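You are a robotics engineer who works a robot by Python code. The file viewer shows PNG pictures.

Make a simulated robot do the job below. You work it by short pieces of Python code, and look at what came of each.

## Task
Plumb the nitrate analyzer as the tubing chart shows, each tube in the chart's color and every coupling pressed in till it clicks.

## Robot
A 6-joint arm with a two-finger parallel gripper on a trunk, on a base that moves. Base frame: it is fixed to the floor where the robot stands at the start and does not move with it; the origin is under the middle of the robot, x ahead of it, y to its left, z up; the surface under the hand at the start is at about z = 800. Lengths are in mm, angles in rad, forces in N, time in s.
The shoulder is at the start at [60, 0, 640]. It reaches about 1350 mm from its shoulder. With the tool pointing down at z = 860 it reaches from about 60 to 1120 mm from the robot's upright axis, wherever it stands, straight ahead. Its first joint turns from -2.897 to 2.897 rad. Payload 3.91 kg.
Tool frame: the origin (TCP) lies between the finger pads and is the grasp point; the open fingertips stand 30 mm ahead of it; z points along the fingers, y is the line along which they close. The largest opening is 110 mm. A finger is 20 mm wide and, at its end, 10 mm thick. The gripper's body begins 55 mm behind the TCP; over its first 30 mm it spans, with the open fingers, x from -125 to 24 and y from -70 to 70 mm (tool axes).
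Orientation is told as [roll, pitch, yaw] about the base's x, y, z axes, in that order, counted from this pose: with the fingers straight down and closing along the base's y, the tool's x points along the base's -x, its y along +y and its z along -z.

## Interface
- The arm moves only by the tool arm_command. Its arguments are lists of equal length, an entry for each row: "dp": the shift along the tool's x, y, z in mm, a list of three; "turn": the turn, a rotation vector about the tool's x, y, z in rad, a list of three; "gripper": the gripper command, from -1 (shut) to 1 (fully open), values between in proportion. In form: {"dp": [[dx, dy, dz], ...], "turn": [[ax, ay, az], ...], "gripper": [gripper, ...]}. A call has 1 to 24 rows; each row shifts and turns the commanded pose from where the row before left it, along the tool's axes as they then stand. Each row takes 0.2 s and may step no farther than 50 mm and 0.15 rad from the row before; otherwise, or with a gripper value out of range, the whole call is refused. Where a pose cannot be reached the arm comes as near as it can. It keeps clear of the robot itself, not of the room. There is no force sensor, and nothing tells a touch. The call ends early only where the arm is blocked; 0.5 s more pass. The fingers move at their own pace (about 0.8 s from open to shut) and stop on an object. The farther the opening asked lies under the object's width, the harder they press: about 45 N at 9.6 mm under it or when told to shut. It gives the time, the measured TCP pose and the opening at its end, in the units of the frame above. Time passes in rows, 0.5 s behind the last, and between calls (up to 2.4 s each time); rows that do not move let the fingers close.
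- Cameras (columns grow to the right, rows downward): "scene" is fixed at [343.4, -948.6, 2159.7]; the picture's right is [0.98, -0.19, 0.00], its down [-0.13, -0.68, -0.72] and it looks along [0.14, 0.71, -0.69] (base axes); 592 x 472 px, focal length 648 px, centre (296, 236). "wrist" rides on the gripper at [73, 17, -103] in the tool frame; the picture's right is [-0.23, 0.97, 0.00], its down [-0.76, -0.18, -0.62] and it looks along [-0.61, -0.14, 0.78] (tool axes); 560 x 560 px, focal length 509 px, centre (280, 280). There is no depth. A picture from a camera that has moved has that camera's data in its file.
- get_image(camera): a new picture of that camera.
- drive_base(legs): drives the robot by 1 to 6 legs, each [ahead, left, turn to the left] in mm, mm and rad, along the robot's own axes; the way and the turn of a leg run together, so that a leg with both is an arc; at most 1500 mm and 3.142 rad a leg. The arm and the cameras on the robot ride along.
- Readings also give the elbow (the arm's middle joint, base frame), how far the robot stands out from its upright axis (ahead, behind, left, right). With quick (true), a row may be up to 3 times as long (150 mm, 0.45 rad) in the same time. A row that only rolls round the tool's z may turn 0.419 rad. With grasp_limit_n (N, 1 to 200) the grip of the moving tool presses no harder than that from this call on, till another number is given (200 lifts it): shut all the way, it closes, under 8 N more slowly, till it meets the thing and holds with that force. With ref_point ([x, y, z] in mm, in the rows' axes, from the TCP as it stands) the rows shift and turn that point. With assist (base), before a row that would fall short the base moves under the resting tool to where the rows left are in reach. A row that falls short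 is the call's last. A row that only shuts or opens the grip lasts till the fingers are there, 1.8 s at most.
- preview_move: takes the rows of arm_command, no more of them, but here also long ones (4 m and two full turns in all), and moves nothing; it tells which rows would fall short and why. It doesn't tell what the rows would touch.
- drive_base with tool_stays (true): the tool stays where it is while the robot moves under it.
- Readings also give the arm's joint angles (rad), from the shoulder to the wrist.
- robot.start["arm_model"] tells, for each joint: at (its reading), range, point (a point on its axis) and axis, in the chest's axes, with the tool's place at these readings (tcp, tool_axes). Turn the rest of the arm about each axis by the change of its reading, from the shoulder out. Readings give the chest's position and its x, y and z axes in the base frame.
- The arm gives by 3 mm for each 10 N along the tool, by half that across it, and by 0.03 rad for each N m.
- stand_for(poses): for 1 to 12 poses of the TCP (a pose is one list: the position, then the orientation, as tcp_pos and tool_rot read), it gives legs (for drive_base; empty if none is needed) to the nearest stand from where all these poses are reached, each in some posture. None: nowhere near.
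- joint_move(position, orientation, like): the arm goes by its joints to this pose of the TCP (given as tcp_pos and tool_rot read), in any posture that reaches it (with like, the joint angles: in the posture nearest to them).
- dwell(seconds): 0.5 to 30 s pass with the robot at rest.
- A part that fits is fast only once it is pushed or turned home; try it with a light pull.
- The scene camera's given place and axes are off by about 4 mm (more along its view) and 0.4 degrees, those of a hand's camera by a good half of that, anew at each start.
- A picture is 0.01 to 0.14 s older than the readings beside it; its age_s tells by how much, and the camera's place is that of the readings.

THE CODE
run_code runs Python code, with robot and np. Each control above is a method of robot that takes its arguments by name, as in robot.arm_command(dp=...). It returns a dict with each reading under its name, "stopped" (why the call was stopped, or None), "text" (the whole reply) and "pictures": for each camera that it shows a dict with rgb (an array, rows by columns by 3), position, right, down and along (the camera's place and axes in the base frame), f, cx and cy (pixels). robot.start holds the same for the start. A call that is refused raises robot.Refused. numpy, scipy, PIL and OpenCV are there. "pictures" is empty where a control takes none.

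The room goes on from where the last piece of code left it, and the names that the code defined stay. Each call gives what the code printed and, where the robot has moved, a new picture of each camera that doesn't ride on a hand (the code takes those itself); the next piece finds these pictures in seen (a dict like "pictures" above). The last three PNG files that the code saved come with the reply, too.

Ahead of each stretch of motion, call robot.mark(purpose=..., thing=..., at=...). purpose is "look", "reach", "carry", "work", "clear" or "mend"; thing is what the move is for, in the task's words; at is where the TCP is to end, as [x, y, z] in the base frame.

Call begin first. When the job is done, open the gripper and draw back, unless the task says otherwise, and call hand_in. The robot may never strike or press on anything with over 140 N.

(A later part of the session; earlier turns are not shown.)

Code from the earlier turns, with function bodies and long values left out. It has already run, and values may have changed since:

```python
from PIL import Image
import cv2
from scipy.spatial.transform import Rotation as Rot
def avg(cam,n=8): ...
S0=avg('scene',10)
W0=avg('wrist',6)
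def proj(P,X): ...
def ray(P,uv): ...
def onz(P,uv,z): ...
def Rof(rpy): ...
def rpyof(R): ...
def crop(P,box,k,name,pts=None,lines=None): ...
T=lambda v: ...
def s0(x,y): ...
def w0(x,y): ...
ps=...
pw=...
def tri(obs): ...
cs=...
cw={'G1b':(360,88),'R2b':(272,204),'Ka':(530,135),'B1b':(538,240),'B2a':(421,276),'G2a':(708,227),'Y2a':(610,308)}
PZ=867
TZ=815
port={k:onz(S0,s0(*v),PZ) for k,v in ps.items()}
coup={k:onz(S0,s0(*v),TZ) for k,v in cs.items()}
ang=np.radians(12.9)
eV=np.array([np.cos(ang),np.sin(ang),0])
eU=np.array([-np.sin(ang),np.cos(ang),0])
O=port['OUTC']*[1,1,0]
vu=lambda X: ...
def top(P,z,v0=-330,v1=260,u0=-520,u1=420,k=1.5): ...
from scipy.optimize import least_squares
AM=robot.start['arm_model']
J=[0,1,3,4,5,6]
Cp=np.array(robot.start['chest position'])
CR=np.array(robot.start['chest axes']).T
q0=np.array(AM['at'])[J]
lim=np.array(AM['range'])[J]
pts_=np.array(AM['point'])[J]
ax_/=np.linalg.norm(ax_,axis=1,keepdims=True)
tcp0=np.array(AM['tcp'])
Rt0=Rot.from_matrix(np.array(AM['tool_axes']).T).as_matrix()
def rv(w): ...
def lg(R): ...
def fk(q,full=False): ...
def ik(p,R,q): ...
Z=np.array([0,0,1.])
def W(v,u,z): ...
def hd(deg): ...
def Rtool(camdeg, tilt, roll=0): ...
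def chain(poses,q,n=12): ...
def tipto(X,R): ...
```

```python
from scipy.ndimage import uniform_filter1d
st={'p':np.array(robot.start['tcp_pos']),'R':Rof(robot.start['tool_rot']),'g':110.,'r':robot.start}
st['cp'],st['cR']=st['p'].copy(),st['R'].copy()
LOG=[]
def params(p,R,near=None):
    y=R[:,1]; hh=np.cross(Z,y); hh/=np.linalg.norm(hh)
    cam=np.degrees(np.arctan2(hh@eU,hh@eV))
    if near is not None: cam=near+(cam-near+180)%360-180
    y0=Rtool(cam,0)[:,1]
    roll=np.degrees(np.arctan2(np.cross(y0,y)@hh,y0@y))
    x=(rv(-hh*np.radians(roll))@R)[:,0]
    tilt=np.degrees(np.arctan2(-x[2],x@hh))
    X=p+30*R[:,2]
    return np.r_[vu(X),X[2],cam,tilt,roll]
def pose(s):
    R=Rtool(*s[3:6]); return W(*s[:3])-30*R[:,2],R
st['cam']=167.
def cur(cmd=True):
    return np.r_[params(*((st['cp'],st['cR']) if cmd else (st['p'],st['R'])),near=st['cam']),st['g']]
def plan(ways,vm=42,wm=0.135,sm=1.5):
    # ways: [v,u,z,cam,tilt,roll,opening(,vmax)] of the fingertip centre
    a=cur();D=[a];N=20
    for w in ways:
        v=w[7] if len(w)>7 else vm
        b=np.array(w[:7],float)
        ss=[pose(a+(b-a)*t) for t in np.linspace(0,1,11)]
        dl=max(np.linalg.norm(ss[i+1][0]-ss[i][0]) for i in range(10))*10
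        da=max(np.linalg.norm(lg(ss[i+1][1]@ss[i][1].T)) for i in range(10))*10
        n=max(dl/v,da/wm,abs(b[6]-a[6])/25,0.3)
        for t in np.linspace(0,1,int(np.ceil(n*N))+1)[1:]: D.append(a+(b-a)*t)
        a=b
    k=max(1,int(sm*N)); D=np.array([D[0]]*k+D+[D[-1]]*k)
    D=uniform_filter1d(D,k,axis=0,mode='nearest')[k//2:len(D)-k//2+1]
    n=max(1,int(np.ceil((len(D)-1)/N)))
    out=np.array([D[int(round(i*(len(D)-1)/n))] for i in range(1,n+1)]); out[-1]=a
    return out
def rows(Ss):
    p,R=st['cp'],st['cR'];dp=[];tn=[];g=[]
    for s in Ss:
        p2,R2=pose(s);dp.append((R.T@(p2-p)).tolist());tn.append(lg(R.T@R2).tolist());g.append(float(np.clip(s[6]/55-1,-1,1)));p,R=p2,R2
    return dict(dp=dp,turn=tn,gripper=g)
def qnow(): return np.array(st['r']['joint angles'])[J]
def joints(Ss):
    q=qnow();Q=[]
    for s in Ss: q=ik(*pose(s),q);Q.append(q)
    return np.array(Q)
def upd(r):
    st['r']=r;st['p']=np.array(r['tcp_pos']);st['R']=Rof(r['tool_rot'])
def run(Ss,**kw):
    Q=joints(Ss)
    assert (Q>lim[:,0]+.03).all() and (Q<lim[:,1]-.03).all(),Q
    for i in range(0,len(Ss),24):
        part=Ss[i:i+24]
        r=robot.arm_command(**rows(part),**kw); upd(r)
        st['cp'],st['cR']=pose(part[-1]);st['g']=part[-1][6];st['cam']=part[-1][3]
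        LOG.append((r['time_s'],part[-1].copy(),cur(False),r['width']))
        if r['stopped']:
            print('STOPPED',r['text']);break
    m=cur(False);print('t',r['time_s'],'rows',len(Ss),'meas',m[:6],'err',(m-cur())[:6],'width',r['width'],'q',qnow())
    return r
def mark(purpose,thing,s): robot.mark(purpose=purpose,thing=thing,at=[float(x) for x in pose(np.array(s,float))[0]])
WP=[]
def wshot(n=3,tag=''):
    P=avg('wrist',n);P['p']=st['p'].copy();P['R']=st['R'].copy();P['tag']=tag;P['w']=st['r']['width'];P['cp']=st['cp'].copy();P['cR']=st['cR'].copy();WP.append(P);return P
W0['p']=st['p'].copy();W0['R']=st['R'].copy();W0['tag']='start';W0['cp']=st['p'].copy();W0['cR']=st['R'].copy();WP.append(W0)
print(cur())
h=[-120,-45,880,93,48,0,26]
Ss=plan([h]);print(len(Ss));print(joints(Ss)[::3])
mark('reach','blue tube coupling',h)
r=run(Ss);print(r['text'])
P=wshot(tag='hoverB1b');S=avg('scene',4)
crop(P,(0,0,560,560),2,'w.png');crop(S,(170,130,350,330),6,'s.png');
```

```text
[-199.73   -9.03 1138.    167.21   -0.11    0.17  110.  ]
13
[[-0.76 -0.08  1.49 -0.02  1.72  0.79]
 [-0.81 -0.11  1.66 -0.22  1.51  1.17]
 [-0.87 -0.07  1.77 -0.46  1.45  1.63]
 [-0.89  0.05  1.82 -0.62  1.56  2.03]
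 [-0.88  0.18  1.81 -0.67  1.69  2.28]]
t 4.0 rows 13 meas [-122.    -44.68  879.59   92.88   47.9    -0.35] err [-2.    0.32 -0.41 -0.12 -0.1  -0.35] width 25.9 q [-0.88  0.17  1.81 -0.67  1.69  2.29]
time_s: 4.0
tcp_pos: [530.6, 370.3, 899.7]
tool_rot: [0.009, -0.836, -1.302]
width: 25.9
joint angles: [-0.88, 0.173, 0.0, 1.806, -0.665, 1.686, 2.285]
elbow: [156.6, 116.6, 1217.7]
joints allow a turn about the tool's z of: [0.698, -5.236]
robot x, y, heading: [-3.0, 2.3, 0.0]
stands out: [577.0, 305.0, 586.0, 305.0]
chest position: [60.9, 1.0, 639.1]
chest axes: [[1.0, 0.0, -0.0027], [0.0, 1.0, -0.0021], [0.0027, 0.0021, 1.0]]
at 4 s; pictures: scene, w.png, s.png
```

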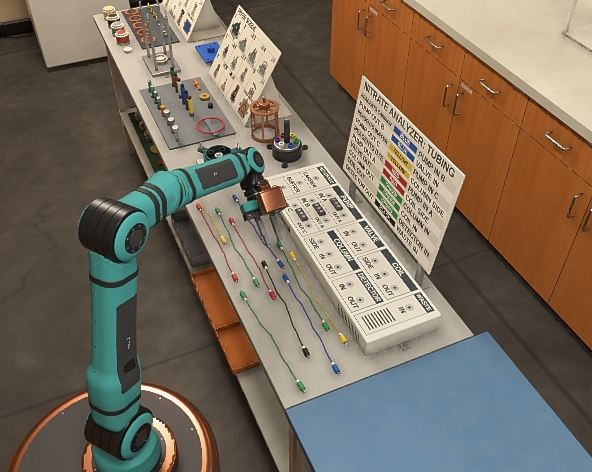

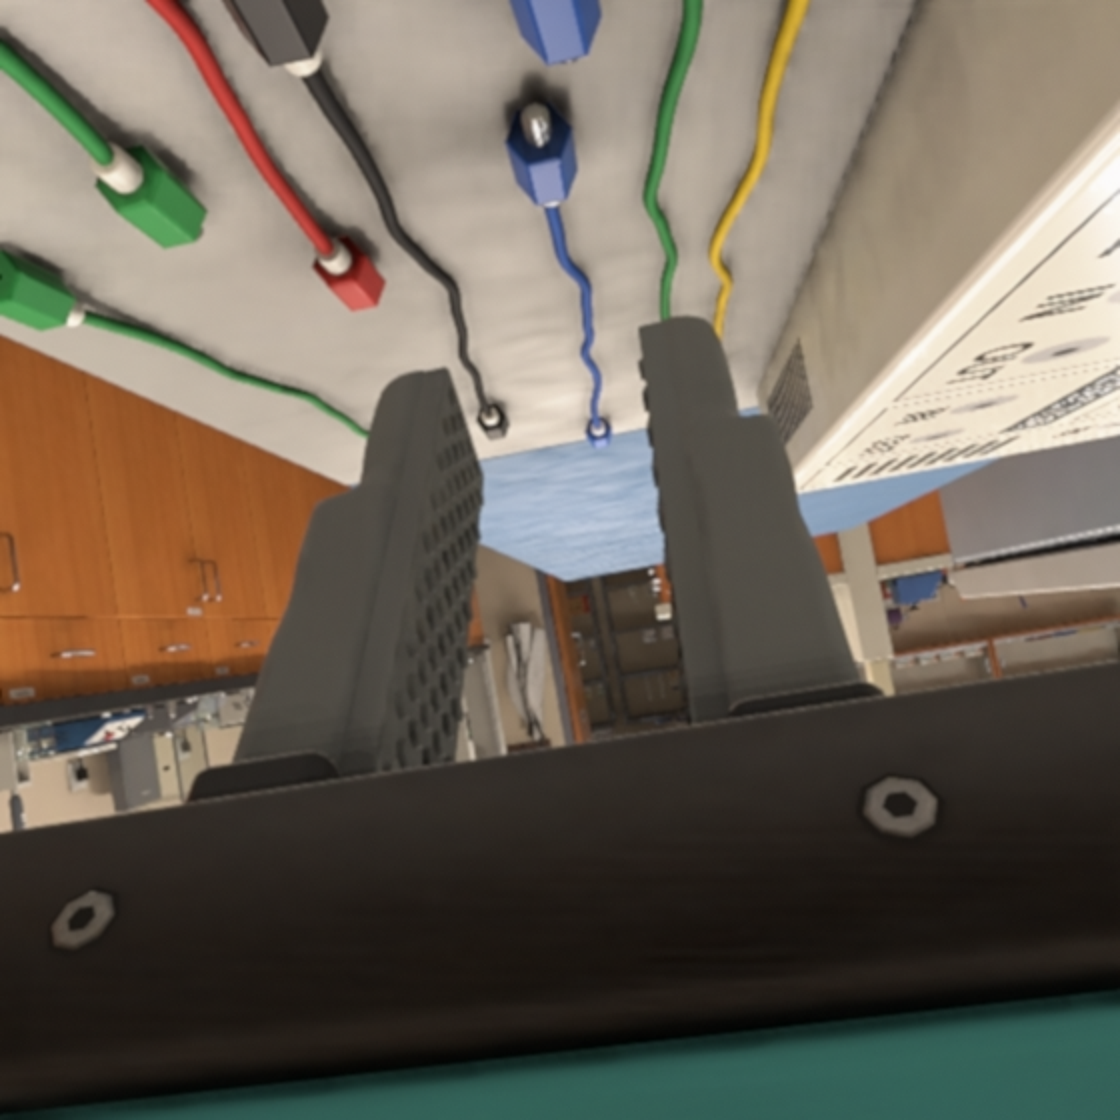

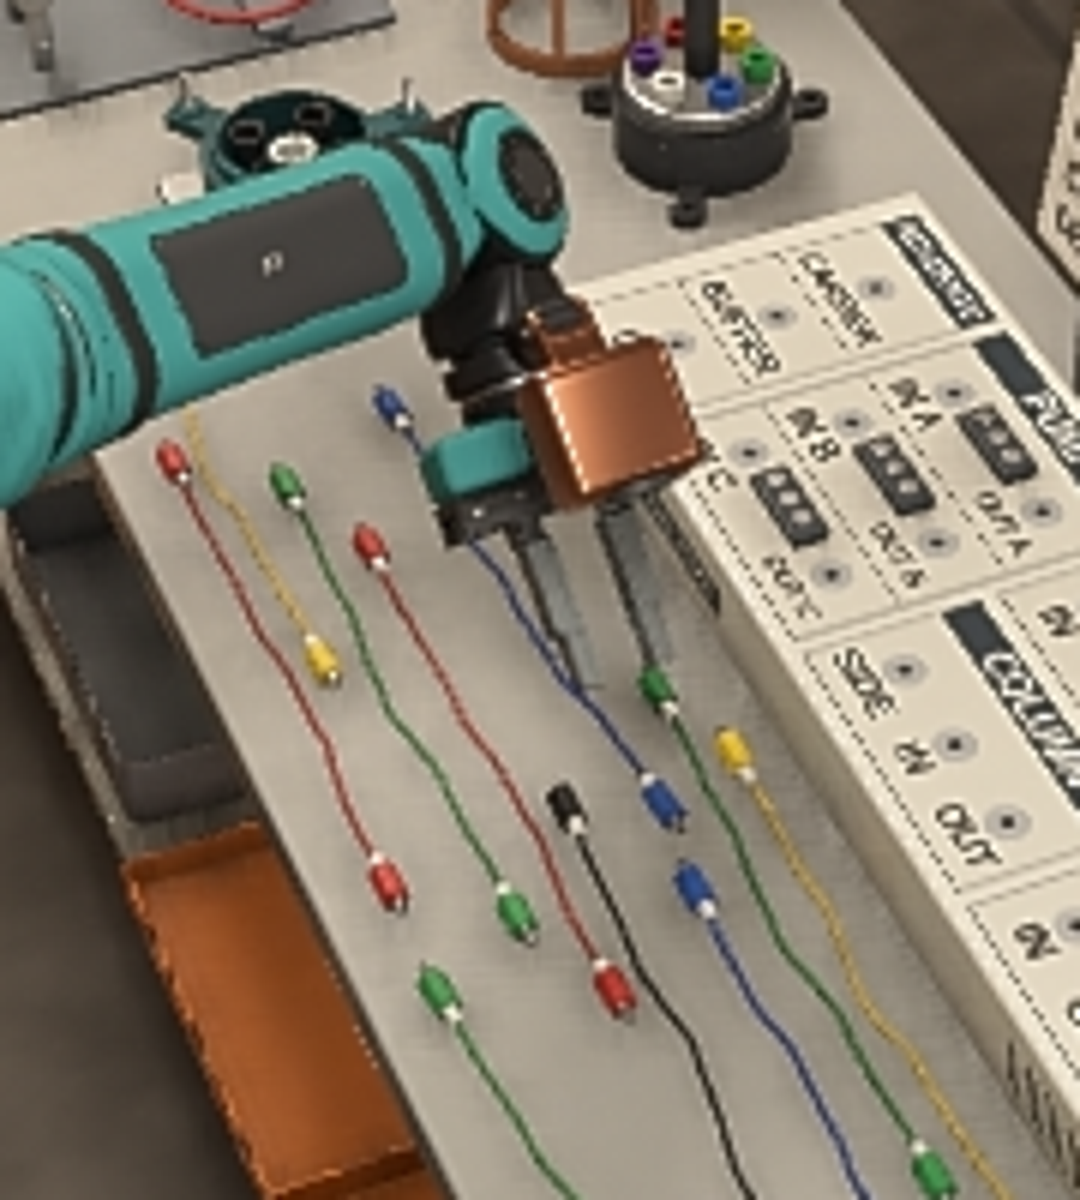

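```python
S1=S;P1=P
def Tl(v,P=None): 
    p,R=(st['p'],st['R']) if P is None else (P['p'],P['R'])
    return p+np.array(v,float)@R.T
def boxl(Pc,x,y,z,P=None):
    c=np.array([[a,b,d] for a in x for b in y for d in z]);uv=proj(Pc,Tl(c,P))
    return [(uv[i],uv[j]) for i in range(8) for j in range(i) if bin(i^j).count('1')==1]
L=boxl(S,(-125,-92),(-32,32),(-60,-112))+boxl(S,(-24,24),(-55,55),(-55,-80))+boxl(S,(-10,10),(13,23),(30,-45))+boxl(S,(-10,10),(-13,-23),(30,-45))
a=crop(S,(225,150,305,255),10,'s.png',pts=proj(S,[Tl([73,17,-103])]),lines=L);b=crop(S,(225,150,305,255),10,'s.png')
Image.fromarray(np.hstack([a,b])).save('s.png')
w=25.9/2
L=boxl(P,(-10,10),(w,w+10),(30,0))+boxl(P,(-10,10),(-w,-w-10),(30,0))
crop(P,(80,0,460,400),4,'w.png',lines=L)
for Q in WP: print(Q['R'].T@(Q['position']-Q['p']),Q['R'].T@Q['right'],Q['R'].T@Q['down'],Q['R'].T@Q['along'])
```

```text
[  74.07   15.94 -101.7 ] [-0.23  0.97 -0.  ] [-0.76 -0.18 -0.62] [-0.61 -0.14  0.78]
[  72.38   18.21 -102.76] [-0.23  0.97  0.  ] [-0.76 -0.18 -0.62] [-0.61 -0.14  0.78]
at 4 s; pictures: s.png, w.png
```

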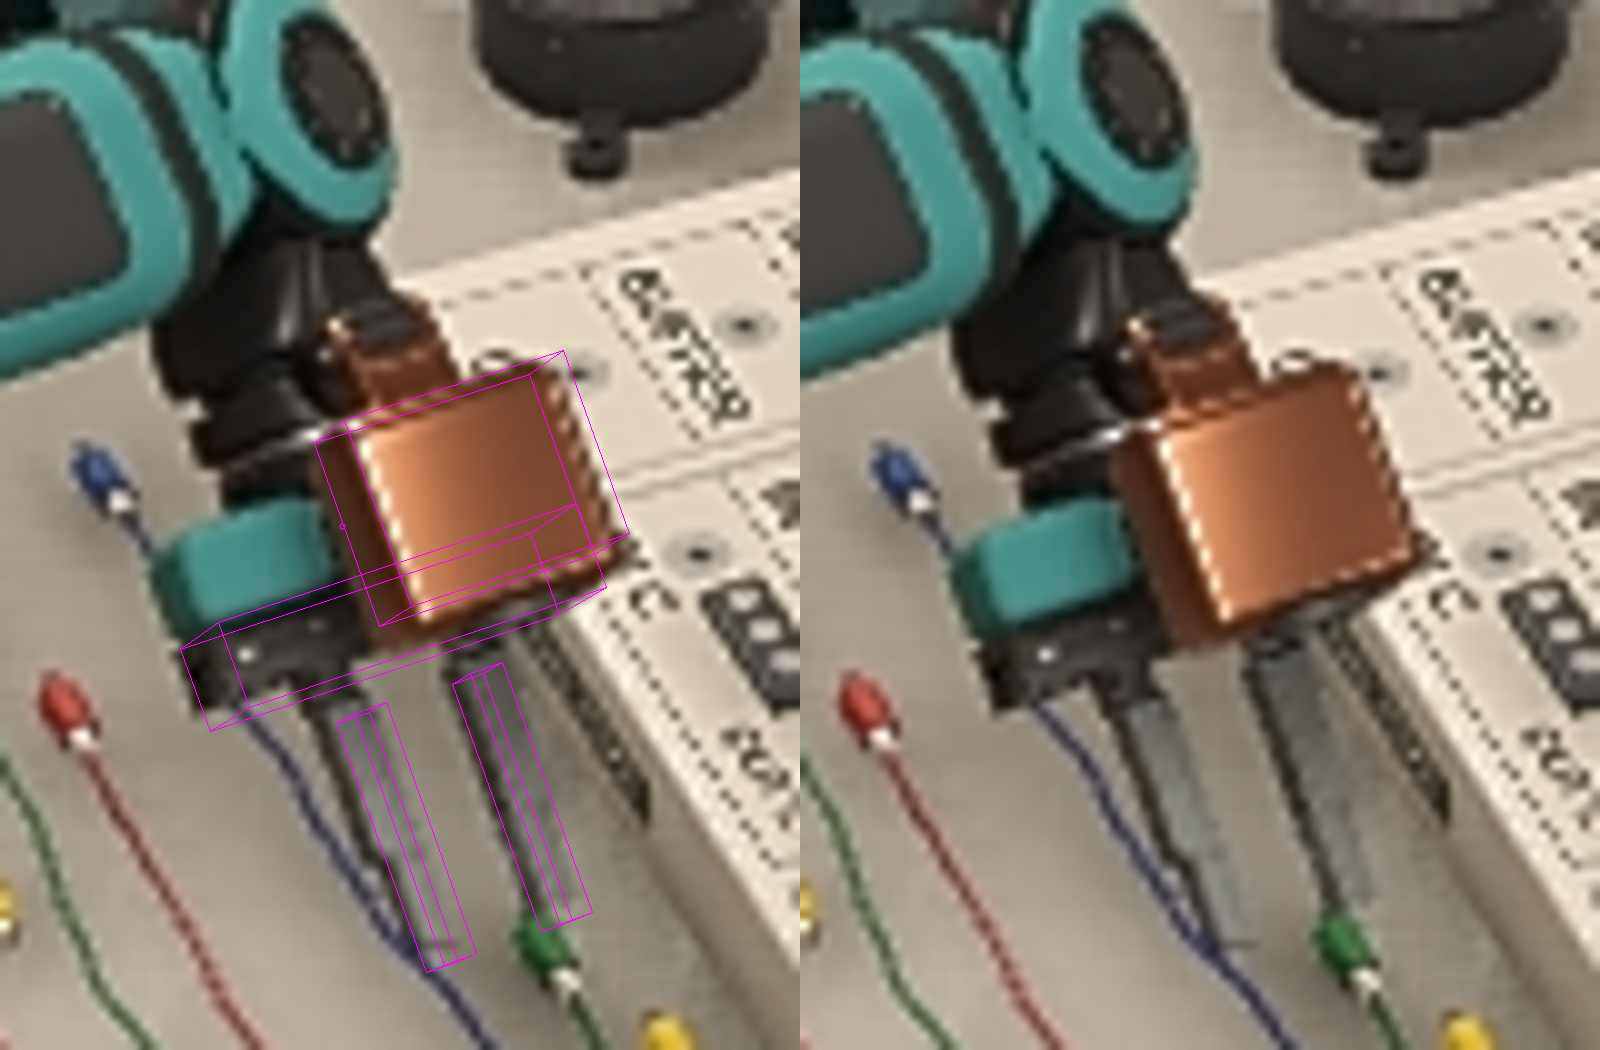

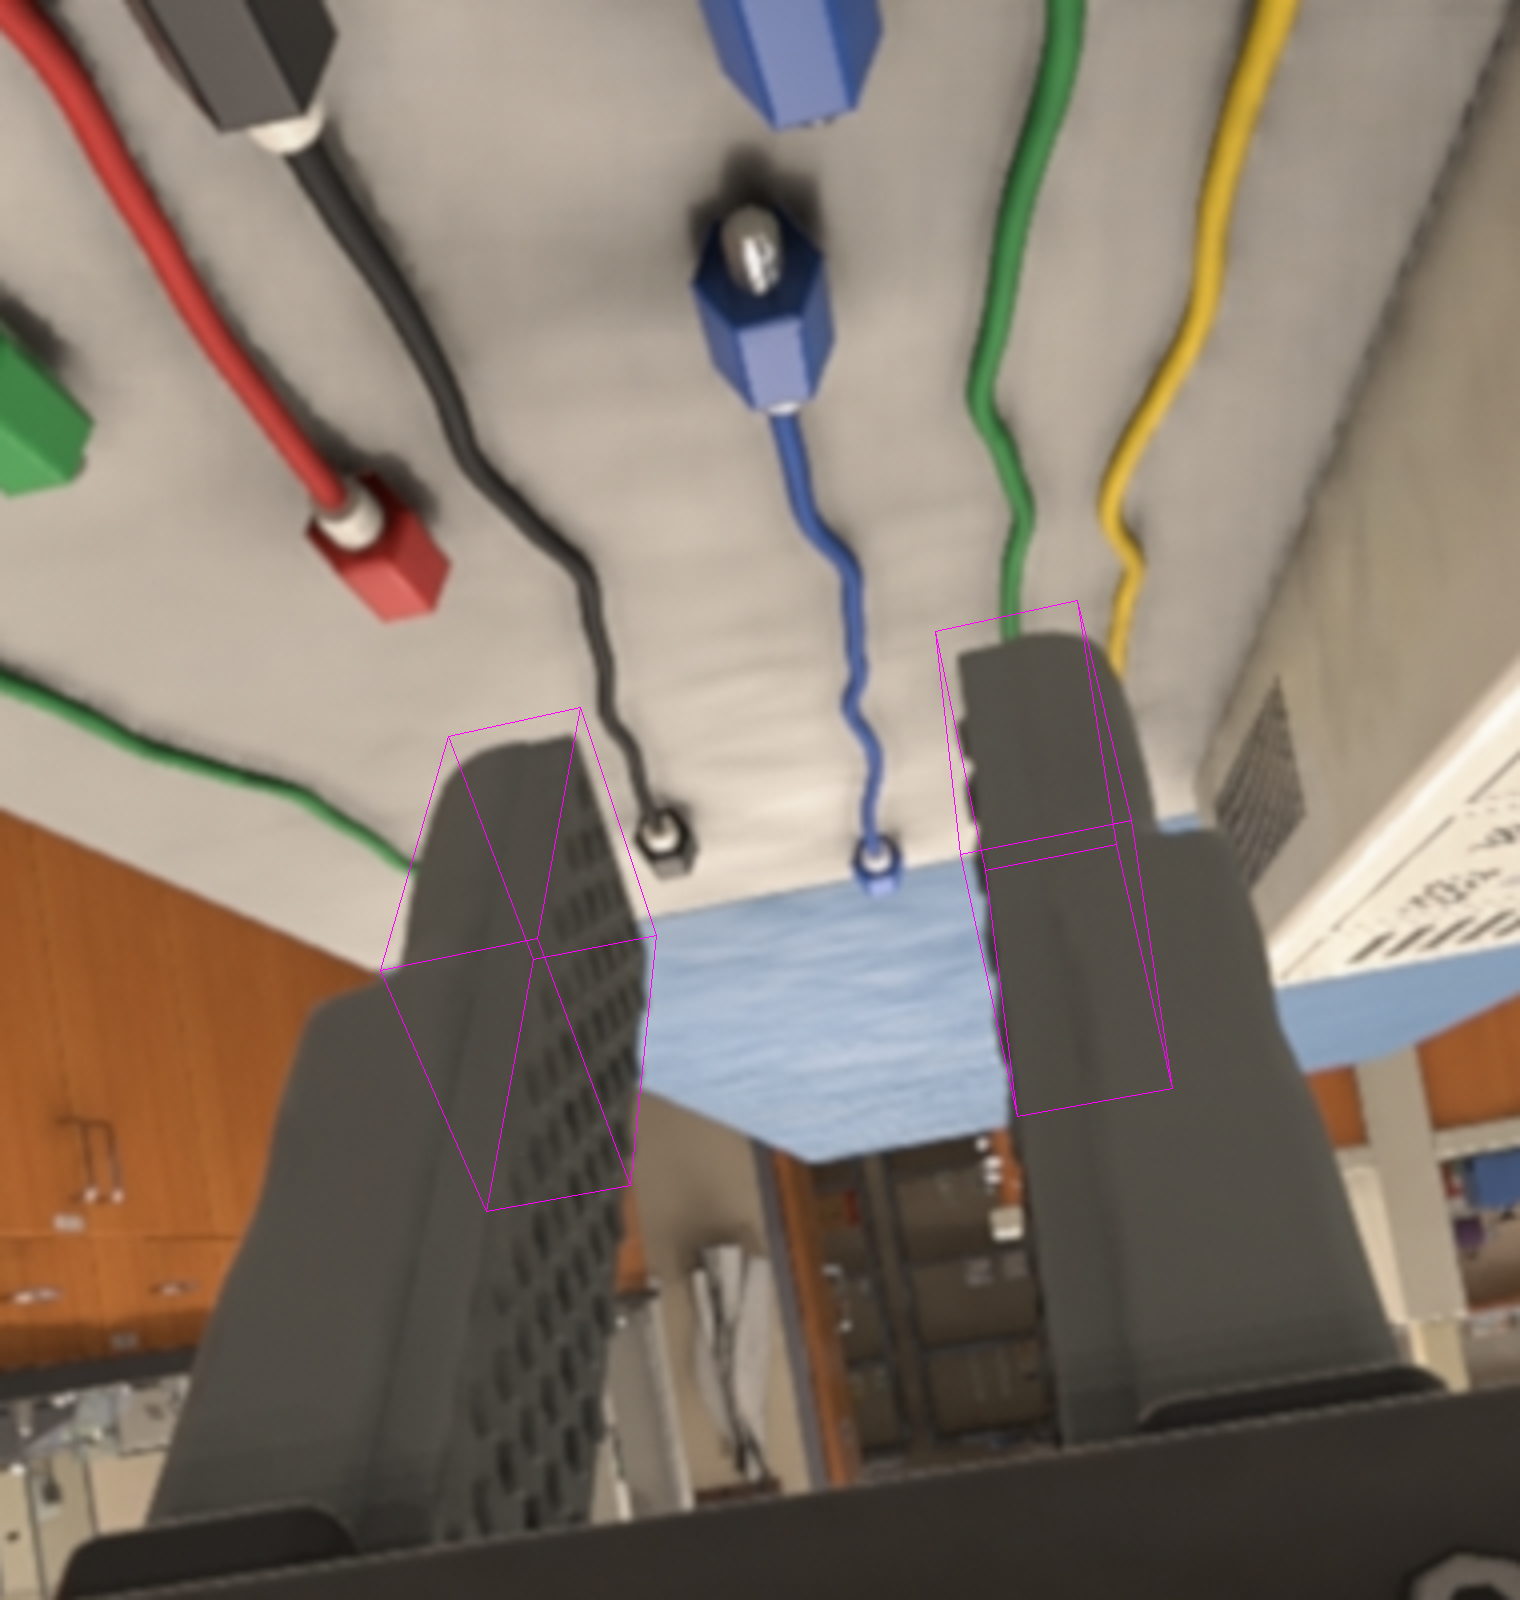

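```python
from scipy.ndimage import map_coordinates, gaussian_filter
def prep(P):
    if 'f32' not in P: P['f32']=gaussian_filter(P['rgb'].astype(float),(0.6,0.6,0))
    return P['f32']
def samp(P,uv):
    im=prep(P);return np.stack([map_coordinates(im[...,c],[uv[...,1],uv[...,0]],order=1,mode='nearest') for c in range(3)],-1)
DIM=dict(af=14.,L=22.,fl=9.,fr=4.,sl=12.,sr=2.3)
def hexv(c,d,n,af=None,L=None):
    af=af or DIM['af'];L=L or DIM['L'];b=np.cross(d,n);r=af/np.sqrt(3)
    ring=np.array([r*(np.cos(a)*b+np.sin(a)*n) for a in np.radians(np.arange(6)*60)])
    return c+ring+d*L/2,c+ring-d*L/2
def hexedges(P,c,d,n):
    F,B=hexv(c,d,n);C=P['position']
    vis=[((F[i]+F[(i+1)%6])/2-c-d*DIM['L']/2)@(C-F[i])>0 for i in range(6)]
    vf=d@(C-F[0])>0;vb=-d@(C-B[0])>0;E=[]
    for i in range(6):
        if vis[i] or vis[i-1]:E.append((i,6+i))
        if vis[i] or vf:E.append((i,(i+1)%6))
        if vis[i] or vb:E.append((6+i,6+(i+1)%6))
    return E
def capsule_hit(C,X,a,b,r):
    # is the sight line C->X blocked by (or near) the cylinder a-b
    ts=np.linspace(0,1,8);out=np.zeros(len(X),bool)
    D=X-C;Ln=np.linalg.norm(D,axis=1);D=D/Ln[:,None]
    for t in ts:
        q=a+(b-a)*t-C;s=D@q;out|=(np.linalg.norm(q-D*s[:,None],axis=1)<r)&(s<Ln+1)
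    return out
def edge_obs(P,c,d,n,rng=4,mask=None):
    V=np.vstack(hexv(c,d,n));obs=[]
    for i,j in hexedges(P,c,d,n):
        a,b=proj(P,V[[i,j]]);ln=np.linalg.norm(b-a)
        if ln<3: continue
        ts=np.linspace(.2,.8,int(np.clip(ln/3,2,8)));X=V[i]+ts[:,None]*(V[j]-V[i]);uv=proj(P,X)
        nn=np.array([-(b-a)[1],(b-a)[0]])/ln
        bad=capsule_hit(P['position'],X,c-d*(DIM['L']/2+1),c-d*(DIM['L']/2+DIM['fl']),DIM['fr']+.6)|capsule_hit(P['position'],X,c+d*(DIM['L']/2+1),c+d*(DIM['L']/2+DIM['sl']),DIM['sr']+.5)
        bad|=(uv<3).any(1)|(uv[:,0]>P['rgb'].shape[1]-4)|(uv[:,1]>P['rgb'].shape[0]-4)
        if mask is not None: bad|=mask(X,uv)
        ss=np.arange(-rng,rng+.01,.25)
        for t,p_,bd in zip(ts,uv,bad):
            if bd: continue
            pr=samp(P,p_+ss[:,None]*nn);g=np.linalg.norm(np.gradient(pr,axis=0),axis=1)*4
            k=np.argmax(g*np.exp(-.5*(ss/rng)**2))
            while 0<k<len(ss)-1 and max(g[k-1],g[k+1])>g[k]: k+=1 if g[k+1]>g[k-1] else -1
            if k in(0,len(ss)-1) or g[k]<4: continue
            lo,hi=max(k-4,0),min(k+5,len(ss));wg=np.clip(g[lo:hi]-.7*g[k],0,None)
            obs.append((i,j,t,p_+nn*(wg@ss[lo:hi]/wg.sum()),nn,min(1,g[k]/15)))
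    return obs
def edge_res(P,c,d,n,obs):
    if not obs: return np.zeros(0)
    V=np.vstack(hexv(c,d,n));X=np.array([V[i]+t*(V[j]-V[i]) for i,j,t,_,_,_ in obs])
    return ((proj(P,X)-np.array([o[3] for o in obs]))*np.array([o[4] for o in obs])).sum(1)*np.array([o[5] for o in obs])
def hexlines(P,c,d,n,ends=True):
    V=np.vstack(hexv(c,d,n));uv=proj(P,V);L=[(uv[i],uv[j]) for i,j in hexedges(P,c,d,n)]
    if ends:
        b=np.cross(d,n)
        for s,r in((-(DIM['L']/2+DIM['fl']),DIM['fr']),(DIM['L']/2+DIM['sl'],DIM['sr'])):
            q=proj(P,[c+d*s+r*(np.cos(a)*b+np.sin(a)*n) for a in np.linspace(0,2*np.pi,13)]);L+=list(zip(q[:-1],q[1:]))
    return L
def lying(x):
    # v,u,z,heading,(pitch down),(roll)
    x=list(x)+[0]*(6-len(x));h=hd(x[3]);pt=np.radians(x[4]);d=h*np.cos(pt)-Z*np.sin(pt);n=Z*np.cos(pt)+h*np.sin(pt)
    return W(*x[:3]),d,rv(d*np.radians(x[5]))@n
c4=lambda x,y:np.array([80+(x+.5)/4-.5,(y+.5)/4-.5]); c5=lambda x,y:np.array([100+(x+.5)/5-.5,20+(y+.5)/5-.5])
for nm,a,b in [('B2a tip',c4(748,228),c5(650,552)),('B2a top',c4(777,365),c5(565,602)),('B1b top',c4(810,60),c5(840,520)),('R2b ferr',c4(345,512),c5(262,370)),('Ka ferr',c4(290,135),c5(730,281))]:
    X,e=tri([(P1,a),(W0,b)]);print(nm,vu(X),X[2],e)
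for zt in(812,815,818,821):
    q=onz(P1,np.array([c4(742,323),c4(801,317),c4(750,408),c4(812,402)]),zt)
    print(zt,[vu(x) for x in q],np.linalg.norm(q[0]-q[1]),np.linalg.norm(q[0]-q[2]))
```

```text
B2a tip [-120.1 -101.8] 806.5205332704522 [array([-0.6, -0.2]), array([0. , 0.3])]
B2a top [-120.6  -119.12] 813.5858371030732 [array([-1.2, -0.3]), array([0.1, 0.6])]
B1b top [-111.25  -65.95] 811.8224725718973 [array([-2.2, -0.6]), array([0.1, 0.8])]
R2b ferr [-180.12 -147.77] 807.2818886904971 [array([-1.2, -0.3]), array([0.1, 0.7])]
Ka ferr [-157.08  -64.63] 808.4360814622698 [array([-2.1, -0.7]), array([-0. ,  0.9])]
812 [array([-122.73, -111.16]), array([-116.35, -112.79]), array([-124.73, -132.91]), array([-117.39, -135.  ])] 6.581290112456713 21.849032582110052
815 [array([-122.4 , -104.92]), array([-116.21, -106.5 ]), array([-124.35, -126.04]), array([-117.22, -128.07])] 6.389602050928914 21.212652992339898
818 [array([-122.07,  -98.68]), array([-116.06, -100.21]), array([-123.96, -119.17]), array([-117.04, -121.13])] 6.197913989400999 20.576273402569626
821 [array([-121.74,  -92.44]), array([-115.92,  -93.93]), array([-123.57, -112.29]), array([-116.87, -114.2 ])] 6.0062259278732 19.93989381279953
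at 4 s; pictures: none, as the robot has not moved
```

```python
def fit_lying(Ps,x0,free=(0,1,3),its=(6,4,2,1.5),mask=None,dims=False):
    x=np.array(list(x0)+[0]*(6-len(x0)),float);free=list(free)
    for rng in its:
        ob=[edge_obs(P,*lying(x),rng=rng if P is not W0 else min(rng,2.5),mask=mask) for P in Ps]
        def f(y):
            xx=x.copy();xx[free]=y[:len(free)]
            if dims: DIM['af'],DIM['L']=y[-2:]
            return np.concatenate([edge_res(P,*lying(xx),o) for P,o in zip(Ps,ob)]+[(y[:len(free)]-x[free])*.03])
        s=least_squares(f,np.r_[x[free],[DIM['af'],DIM['L']] if dims else []],loss='soft_l1',f_scale=.4);x[free]=s.x[:len(free)]
    return x,np.sqrt(np.mean(s.fun**2)),len(s.fun)
DIM.update(af=12.,L=22.)
x,e,n=fit_lying([P1],[-120.6,-120,807,268],dims=True);print(x,e,n,DIM)
L=hexlines(P1,*lying(x));xB2a=x
init={'R2b':[-180,-166,807,270],'G1b':[-203,-103,807,270],'Ka':[-157,-44,807,95],'B1b':[-111.5,-62,807,275],'G3a':[-252,-135,807,90]}
fitd={}
for k,v in init.items():
    x,e,n=fit_lying([P1],v,its=(10,6,4,2,1.5));print(k,x,e,n);L+=hexlines(P1,*lying(x));fitd[k]=x
crop(P1,(0,0,320,180),5,'w.png',lines=L)
fitd['B2a']=xB2a;L=[]
for k,x in fitd.items(): L+=hexlines(W0,*lying(x))
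crop(W0,(100,20,400,200),5,'w1.png',lines=L);
```

```text
[-120.42 -120.8   807.    268.1     0.      0.  ] 0.5302695459529371 64 {'af': np.float64(12.629704257004791), 'L': np.float64(21.52055779327658), 'fl': 9.0, 'fr': 4.0, 'sl': 12.0, 'sr': 2.3}
R2b [-179.79 -162.89  807.    269.89    0.      0.  ] 0.3264548810116509 51
G1b [-203.43 -100.33  807.    269.57    0.      0.  ] 0.4973663240905007 64
Ka [-156.11  -44.74  807.     91.41    0.      0.  ] 0.3725341607711555 32
B1b [-111.28  -62.82  807.    271.02    0.      0.  ] 0.4675272746296851 32
G3a [-249.83 -131.57  807.     89.22    0.      0.  ] 0.600117883954012 35
at 4 s; pictures: w.png, w1.png
```

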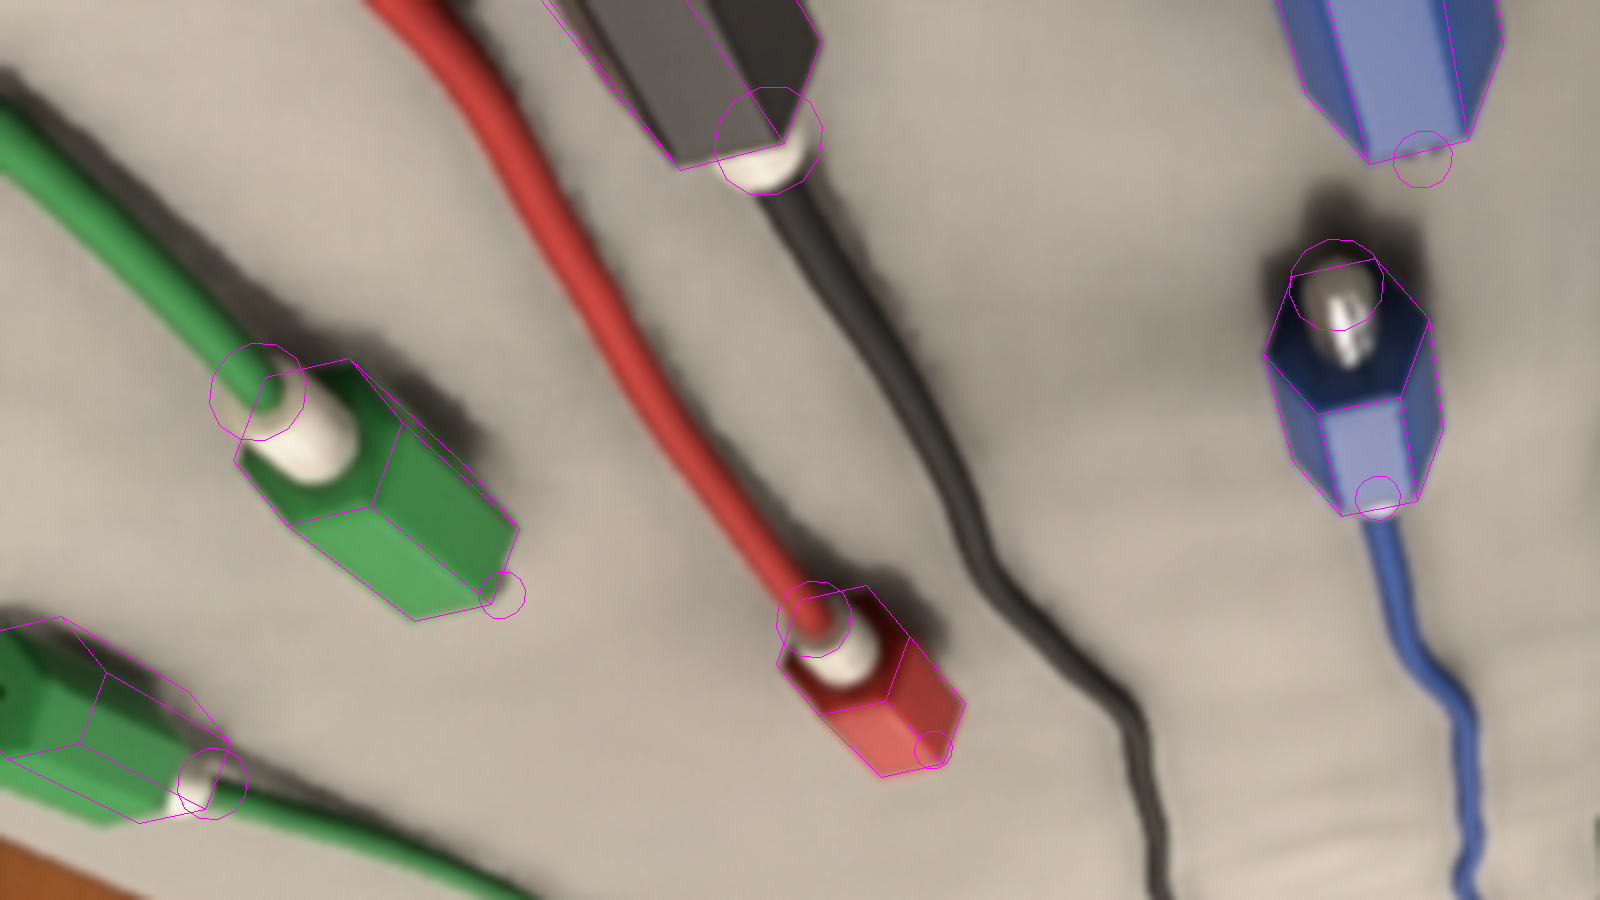

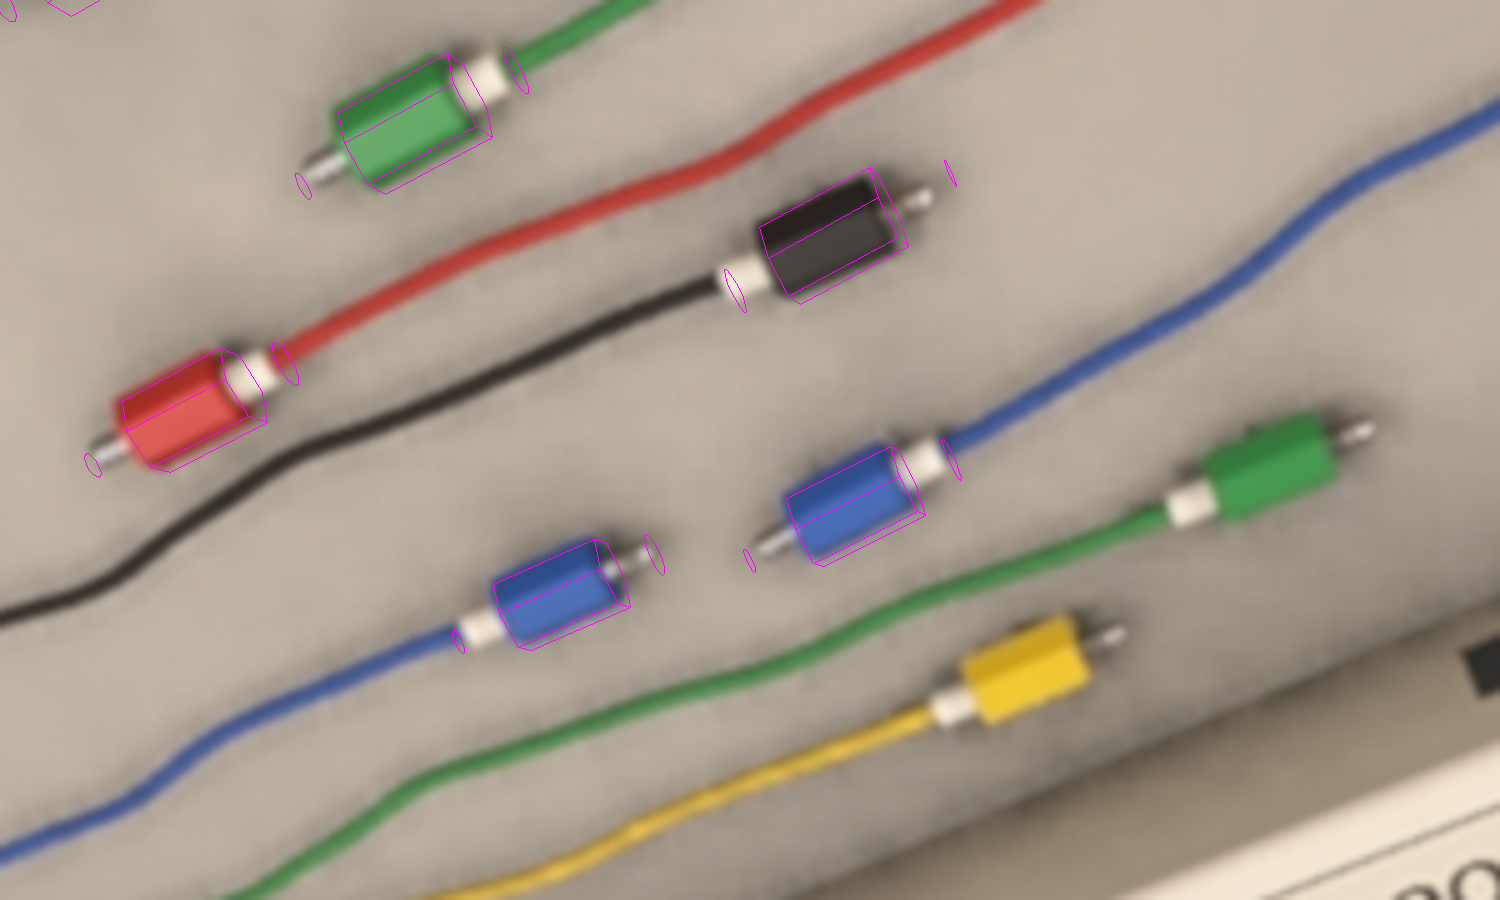

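```python
DIM.update(af=12.4,L=21.,fl=8.,fr=3.5,sl=10.,sr=2.)
h=[-110,-57,836,91.5,52,0,22]
mark('reach','blue tube coupling',h)
r=run(plan([h],vm=25))
P=wshot(tag='lowB1b');P2=P
CT=np.array([73,17,-103.])
def camerr(Q): return Q['R'].T@(Q['position']-Q['p']),Q['cR'].T@(Q['position']-Q['cp'])
print(camerr(P))
L=[]
for k in('B1b','B2a','Ka','R2b','G1b'):
    x,e,n=fit_lying([P],fitd[k],its=(10,6,4,2,1.5));print(k,x,e,n);L+=hexlines(P,*lying(x))
crop(P,(0,0,560,400),3,'w.png',lines=L);
```

```text
t 5.2 rows 4 meas [-111.87  -58.56  834.69   91.6    51.91   -0.11] err [-1.87 -1.56 -1.31  0.1  -0.09 -0.11] width 22.9 q [-0.86  0.22  1.85 -0.7   1.66  2.34]
(array([  71.73,   16.59, -103.3 ]), array([  71.62,   14.36, -101.46]))
B1b [-111.79  -65.62  807.    262.39    0.      0.  ] 0.6026621671641712 51
B2a [-122.87 -124.09  807.    268.86    0.      0.  ] 0.549051766404376 50
Ka [-157.79  -46.41  807.     85.73    0.      0.  ] 0.7421573487387926 70
R2b [-182.74 -166.83  807.    269.38    0.      0.  ] 0.3817967050408035 47
G1b [-206.69 -103.19  807.    268.68    0.      0.  ] 0.5097158692299145 68
at 5 s; pictures: scene, w.png
```

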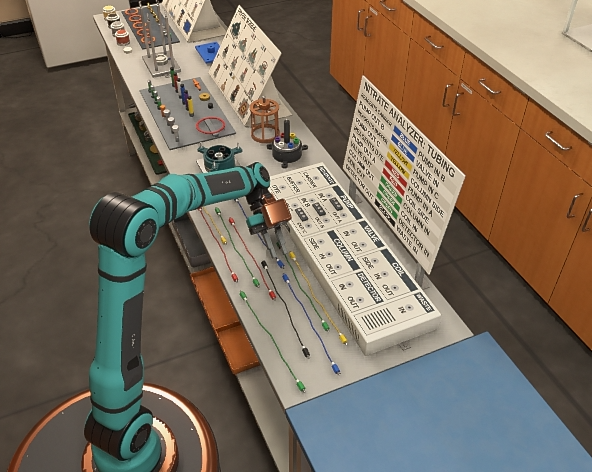

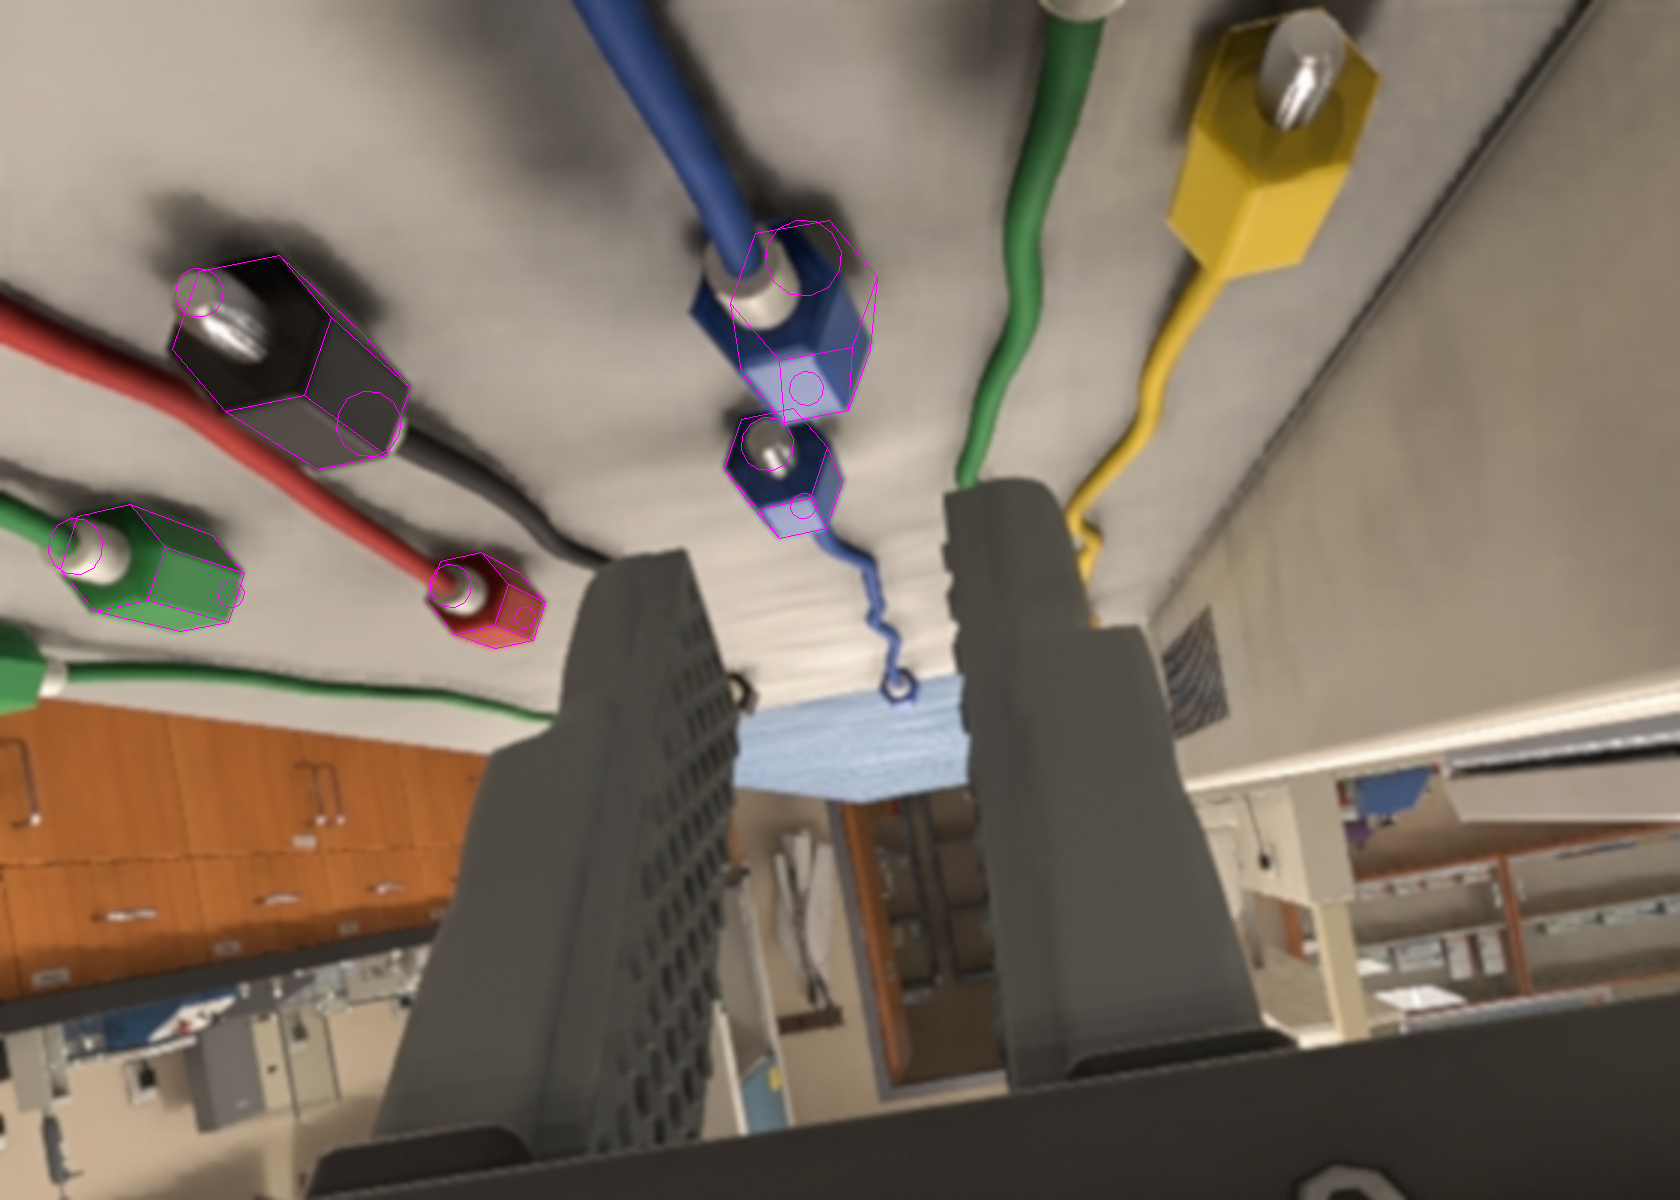

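```python
def gmag(P):
    if 'gm' not in P:
        im=gaussian_filter(P['rgb'].astype(float),(1,1,0));P['gm']=(np.gradient(im,axis=1),np.gradient(im,axis=0))
    return P['gm']
def escore(P,c,d,n):
    gx,gy=gmag(P);V=np.vstack(hexv(c,d,n));uv=proj(P,V);E=np.array(hexedges(P,c,d,n))
    a=uv[E[:,0]];b=uv[E[:,1]];ln=np.linalg.norm(b-a,axis=1)+1e-6;nn=np.c_[-(b-a)[:,1],(b-a)[:,0]]/ln[:,None]
    q=np.rint(a[:,None]+(b-a)[:,None]*np.linspace(.12,.88,6)[None,:,None]).astype(int)
    ok=(q[...,0]>=0)&(q[...,0]<gx.shape[1])&(q[...,1]>=0)&(q[...,1]<gx.shape[0]);q=q*ok[...,None]
    g=np.linalg.norm(gx[q[...,1],q[...,0]]*nn[:,None,0:1]+gy[q[...,1],q[...,0]]*nn[:,None,1:2],axis=-1)*ok
    return (np.sqrt(np.minimum(g,30)).mean(1)*ln).sum()/ln.sum()
def search(P,x0,sig,mk=lying,N=2500,seed=0):
    rs=np.random.RandomState(seed);x0=np.array(list(x0)+[0]*(len(sig)-len(x0)),float);sig=np.array(sig,float)
    X=x0+rs.uniform(-1,1,(N,len(sig)))*sig;sc=np.array([escore(P,*mk(x)) for x in X])
    for s in(.25,.12,.06):
        top_=X[np.argsort(-sc)[:12]];X=np.vstack([top_,np.repeat(top_,40,0)+rs.randn(480,len(sig))*sig*s]);sc=np.array([escore(P,*mk(x)) for x in X])
    return X[np.argmax(sc)],sc.max()
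def moved(P,y):
    Q=dict(P);Rm=rv(np.radians(y[3:6]));Q['position']=P['position']+y[:3]
    for k in('right','down','along'):Q[k]=Rm@P[k]
    return Q
prep(P1);prep(P2);prep(W0)
ks=['B1b','B2a','Ka','R2b','G1b'];fitd['B2a'][3]=88.1
x2={}
for k in ks:
    x,s=search(P2,fitd[k],[5,6,0,6,0,0],N=1200);x2[k],e,n=fit_lying([P2],x,its=(2,1.5));print(k,x2[k][:4],s,e)
ob1={k:edge_obs(P1,*lying(fitd[k]),rng=1.5) for k in ks};ob2={k:edge_obs(P2,*lying(x2[k]),rng=1.5) for k in ks}
def f(y):
    DIM['af'],DIM['L']=y[6:8];Q=moved(P2,y[:6]);r_=[]
    for i,k in enumerate(ks):
        x=[y[9+3*i],y[10+3*i],y[8],y[11+3*i]];r_+=[edge_res(P1,*lying(x),ob1[k]),edge_res(Q,*lying(x),ob2[k])]
    return np.concatenate(r_+[y[:3]*.3,y[3:6]*1.5])
s=least_squares(f,np.r_[np.zeros(6),12.4,21,807,np.concatenate([fitd[k][[0,1,3]] for k in ks])],loss='soft_l1',f_scale=.5);y=s.x;f(y)
print('dpos vu z',y[0:3]@eV,y[0:3]@eU,y[2],'rot',y[3:6],'dims',y[6:9]);print(y[9:].reshape(-1,3),np.sqrt(np.mean(s.fun**2)))
vuz=lambda d:np.array([d@eV,d@eU,d[2]])
print('vision',vuz(P2['position']+y[:3]-P1['position']),'cam',vuz(P2['position']-P1['position']),'read',vuz(P2['p']+P2['R']@CT-P1['p']-P1['R']@CT),'cmd',vuz(P2['cp']+P2['cR']@CT-P1['cp']-P1['cR']@CT))
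for Q in(W0,P1,P2):print(vuz(Q['position']-Q['cp']-Q['cR']@CT),vuz(Q['p']+Q['R']@CT-Q['cp']-Q['cR']@CT))
for i in range(3):
    g=robot.get_image(camera='wrist');print(g['pictures']['wrist']['position'],g.get('tcp_pos'))
```

```text
B1b [-113.52  -65.65  807.    272.14] 4.523601400971144 0.5719078295121057
B2a [-122.98 -124.64  807.     88.88] 4.874625931308414 0.6079919628005978
Ka [-158.01  -46.32  807.     87.04] 3.803869164100648 0.6260602442735299
R2b [-182.71 -166.71  807.    269.43] 4.6846990489000495 0.39607937363609713
G1b [-206.71 -103.22  807.    268.74] 4.13227914095453 0.513364231576909
dpos vu z 2.017512036779239 0.37194398441932147 0.2641548549619029 rot [0.14 0.18 0.02] dims [ 12.46  20.76 807.74]
[[-111.33  -61.92  272.15]
 [-120.37 -119.05   88.44]
 [-155.24  -43.95   87.05]
 [-179.28 -161.33  269.3 ]
 [-202.96  -99.32  268.91]] 0.5587426624280347
vision [ 13.93 -11.69 -54.24] cam [ 11.91 -12.06 -54.5 ] read [ 13.55 -12.03 -55.37] cmd [ 13.83 -10.23 -54.39]
[-1.28 -0.8  -1.29] [ 0. -0.  0.]
[-0.66 -0.3   0.26] [-1.91  0.23 -0.05]
[-2.58 -2.13  0.14] [-2.18 -1.57 -1.04]
[528.4 486.2 860.5] None
[528.4 486.2 860.5] None
[528.4 486.2 860.5] None
at 5 s; pictures: none, as the robot has not moved
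```

```python
Rc=Rot.from_matrix([Q['R'].T@np.c_[Q['right'],Q['down'],Q['along']] for Q in WP]).mean().as_matrix();print(Rc.T)
EXT={'t':np.array([73,17,-102.7]),'R':Rc}
def tie(P):
    if 'raw' not in P: P['raw']={k:P[k] for k in('position','right','down','along')}
    P['position']=P['cp']+P['cR']@EXT['t'];M=P['cR']@EXT['R'];P['right'],P['down'],P['along']=M.T;return P
for Q in WP: tie(Q)
_ws=wshot
def wshot(n=3,tag=''): return tie(_ws(n,tag))
DIM.update(af=12.4,L=20.7)
ZC=807.6
x,s=search(P2,[-111.3,-62,ZC,272],[3,4,0,3,0,0],N=500);x,e,n=fit_lying([P2],x,its=(2,1.5));print(x,e)
x1,e,n=fit_lying([P1],x,its=(5,2,1.5));print(x1,e)
def grasp_s(x,a,s0=2.,g=22,dz=0):
    c=np.array(x[:2])+s0*np.array([np.cos(np.radians(x[3])),np.sin(np.radians(x[3]))])
    return np.array([c[0],c[1],x[2]-6.2+0.6+10*np.sin(np.radians(a))+dz,x[3]-180,a,0,g])
g=grasp_s(x,54);print(g)
mark('reach','blue tube coupling',g)
r=run(plan([np.r_[g,12]]))
P=wshot(tag='atB1b');P3=P
L=hexlines(P,*lying(x));crop(P,(140,120,420,360),4,'w.png',lines=L);xB1b=x
```

```text
[[-0.23  0.97 -0.  ]
 [-0.76 -0.18 -0.62]
 [-0.61 -0.14  0.78]]
[-110.96  -61.72  807.6   272.37    0.      0.  ] 0.5727290689386513
[-110.55  -62.23  807.6   271.13    0.      0.  ] 0.4334839208778456
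[-110.87  -63.72  810.09   92.37   54.      0.     22.  ]
t 6.4 rows 4 meas [-113.1   -64.26  810.31   92.1    53.86   -0.17] err [-2.22 -0.55  0.22 -0.26 -0.14 -0.17] width 22.9 q [-0.86  0.24  1.89 -0.73  1.64  2.37]
at 6 s; pictures: scene, w.png
```

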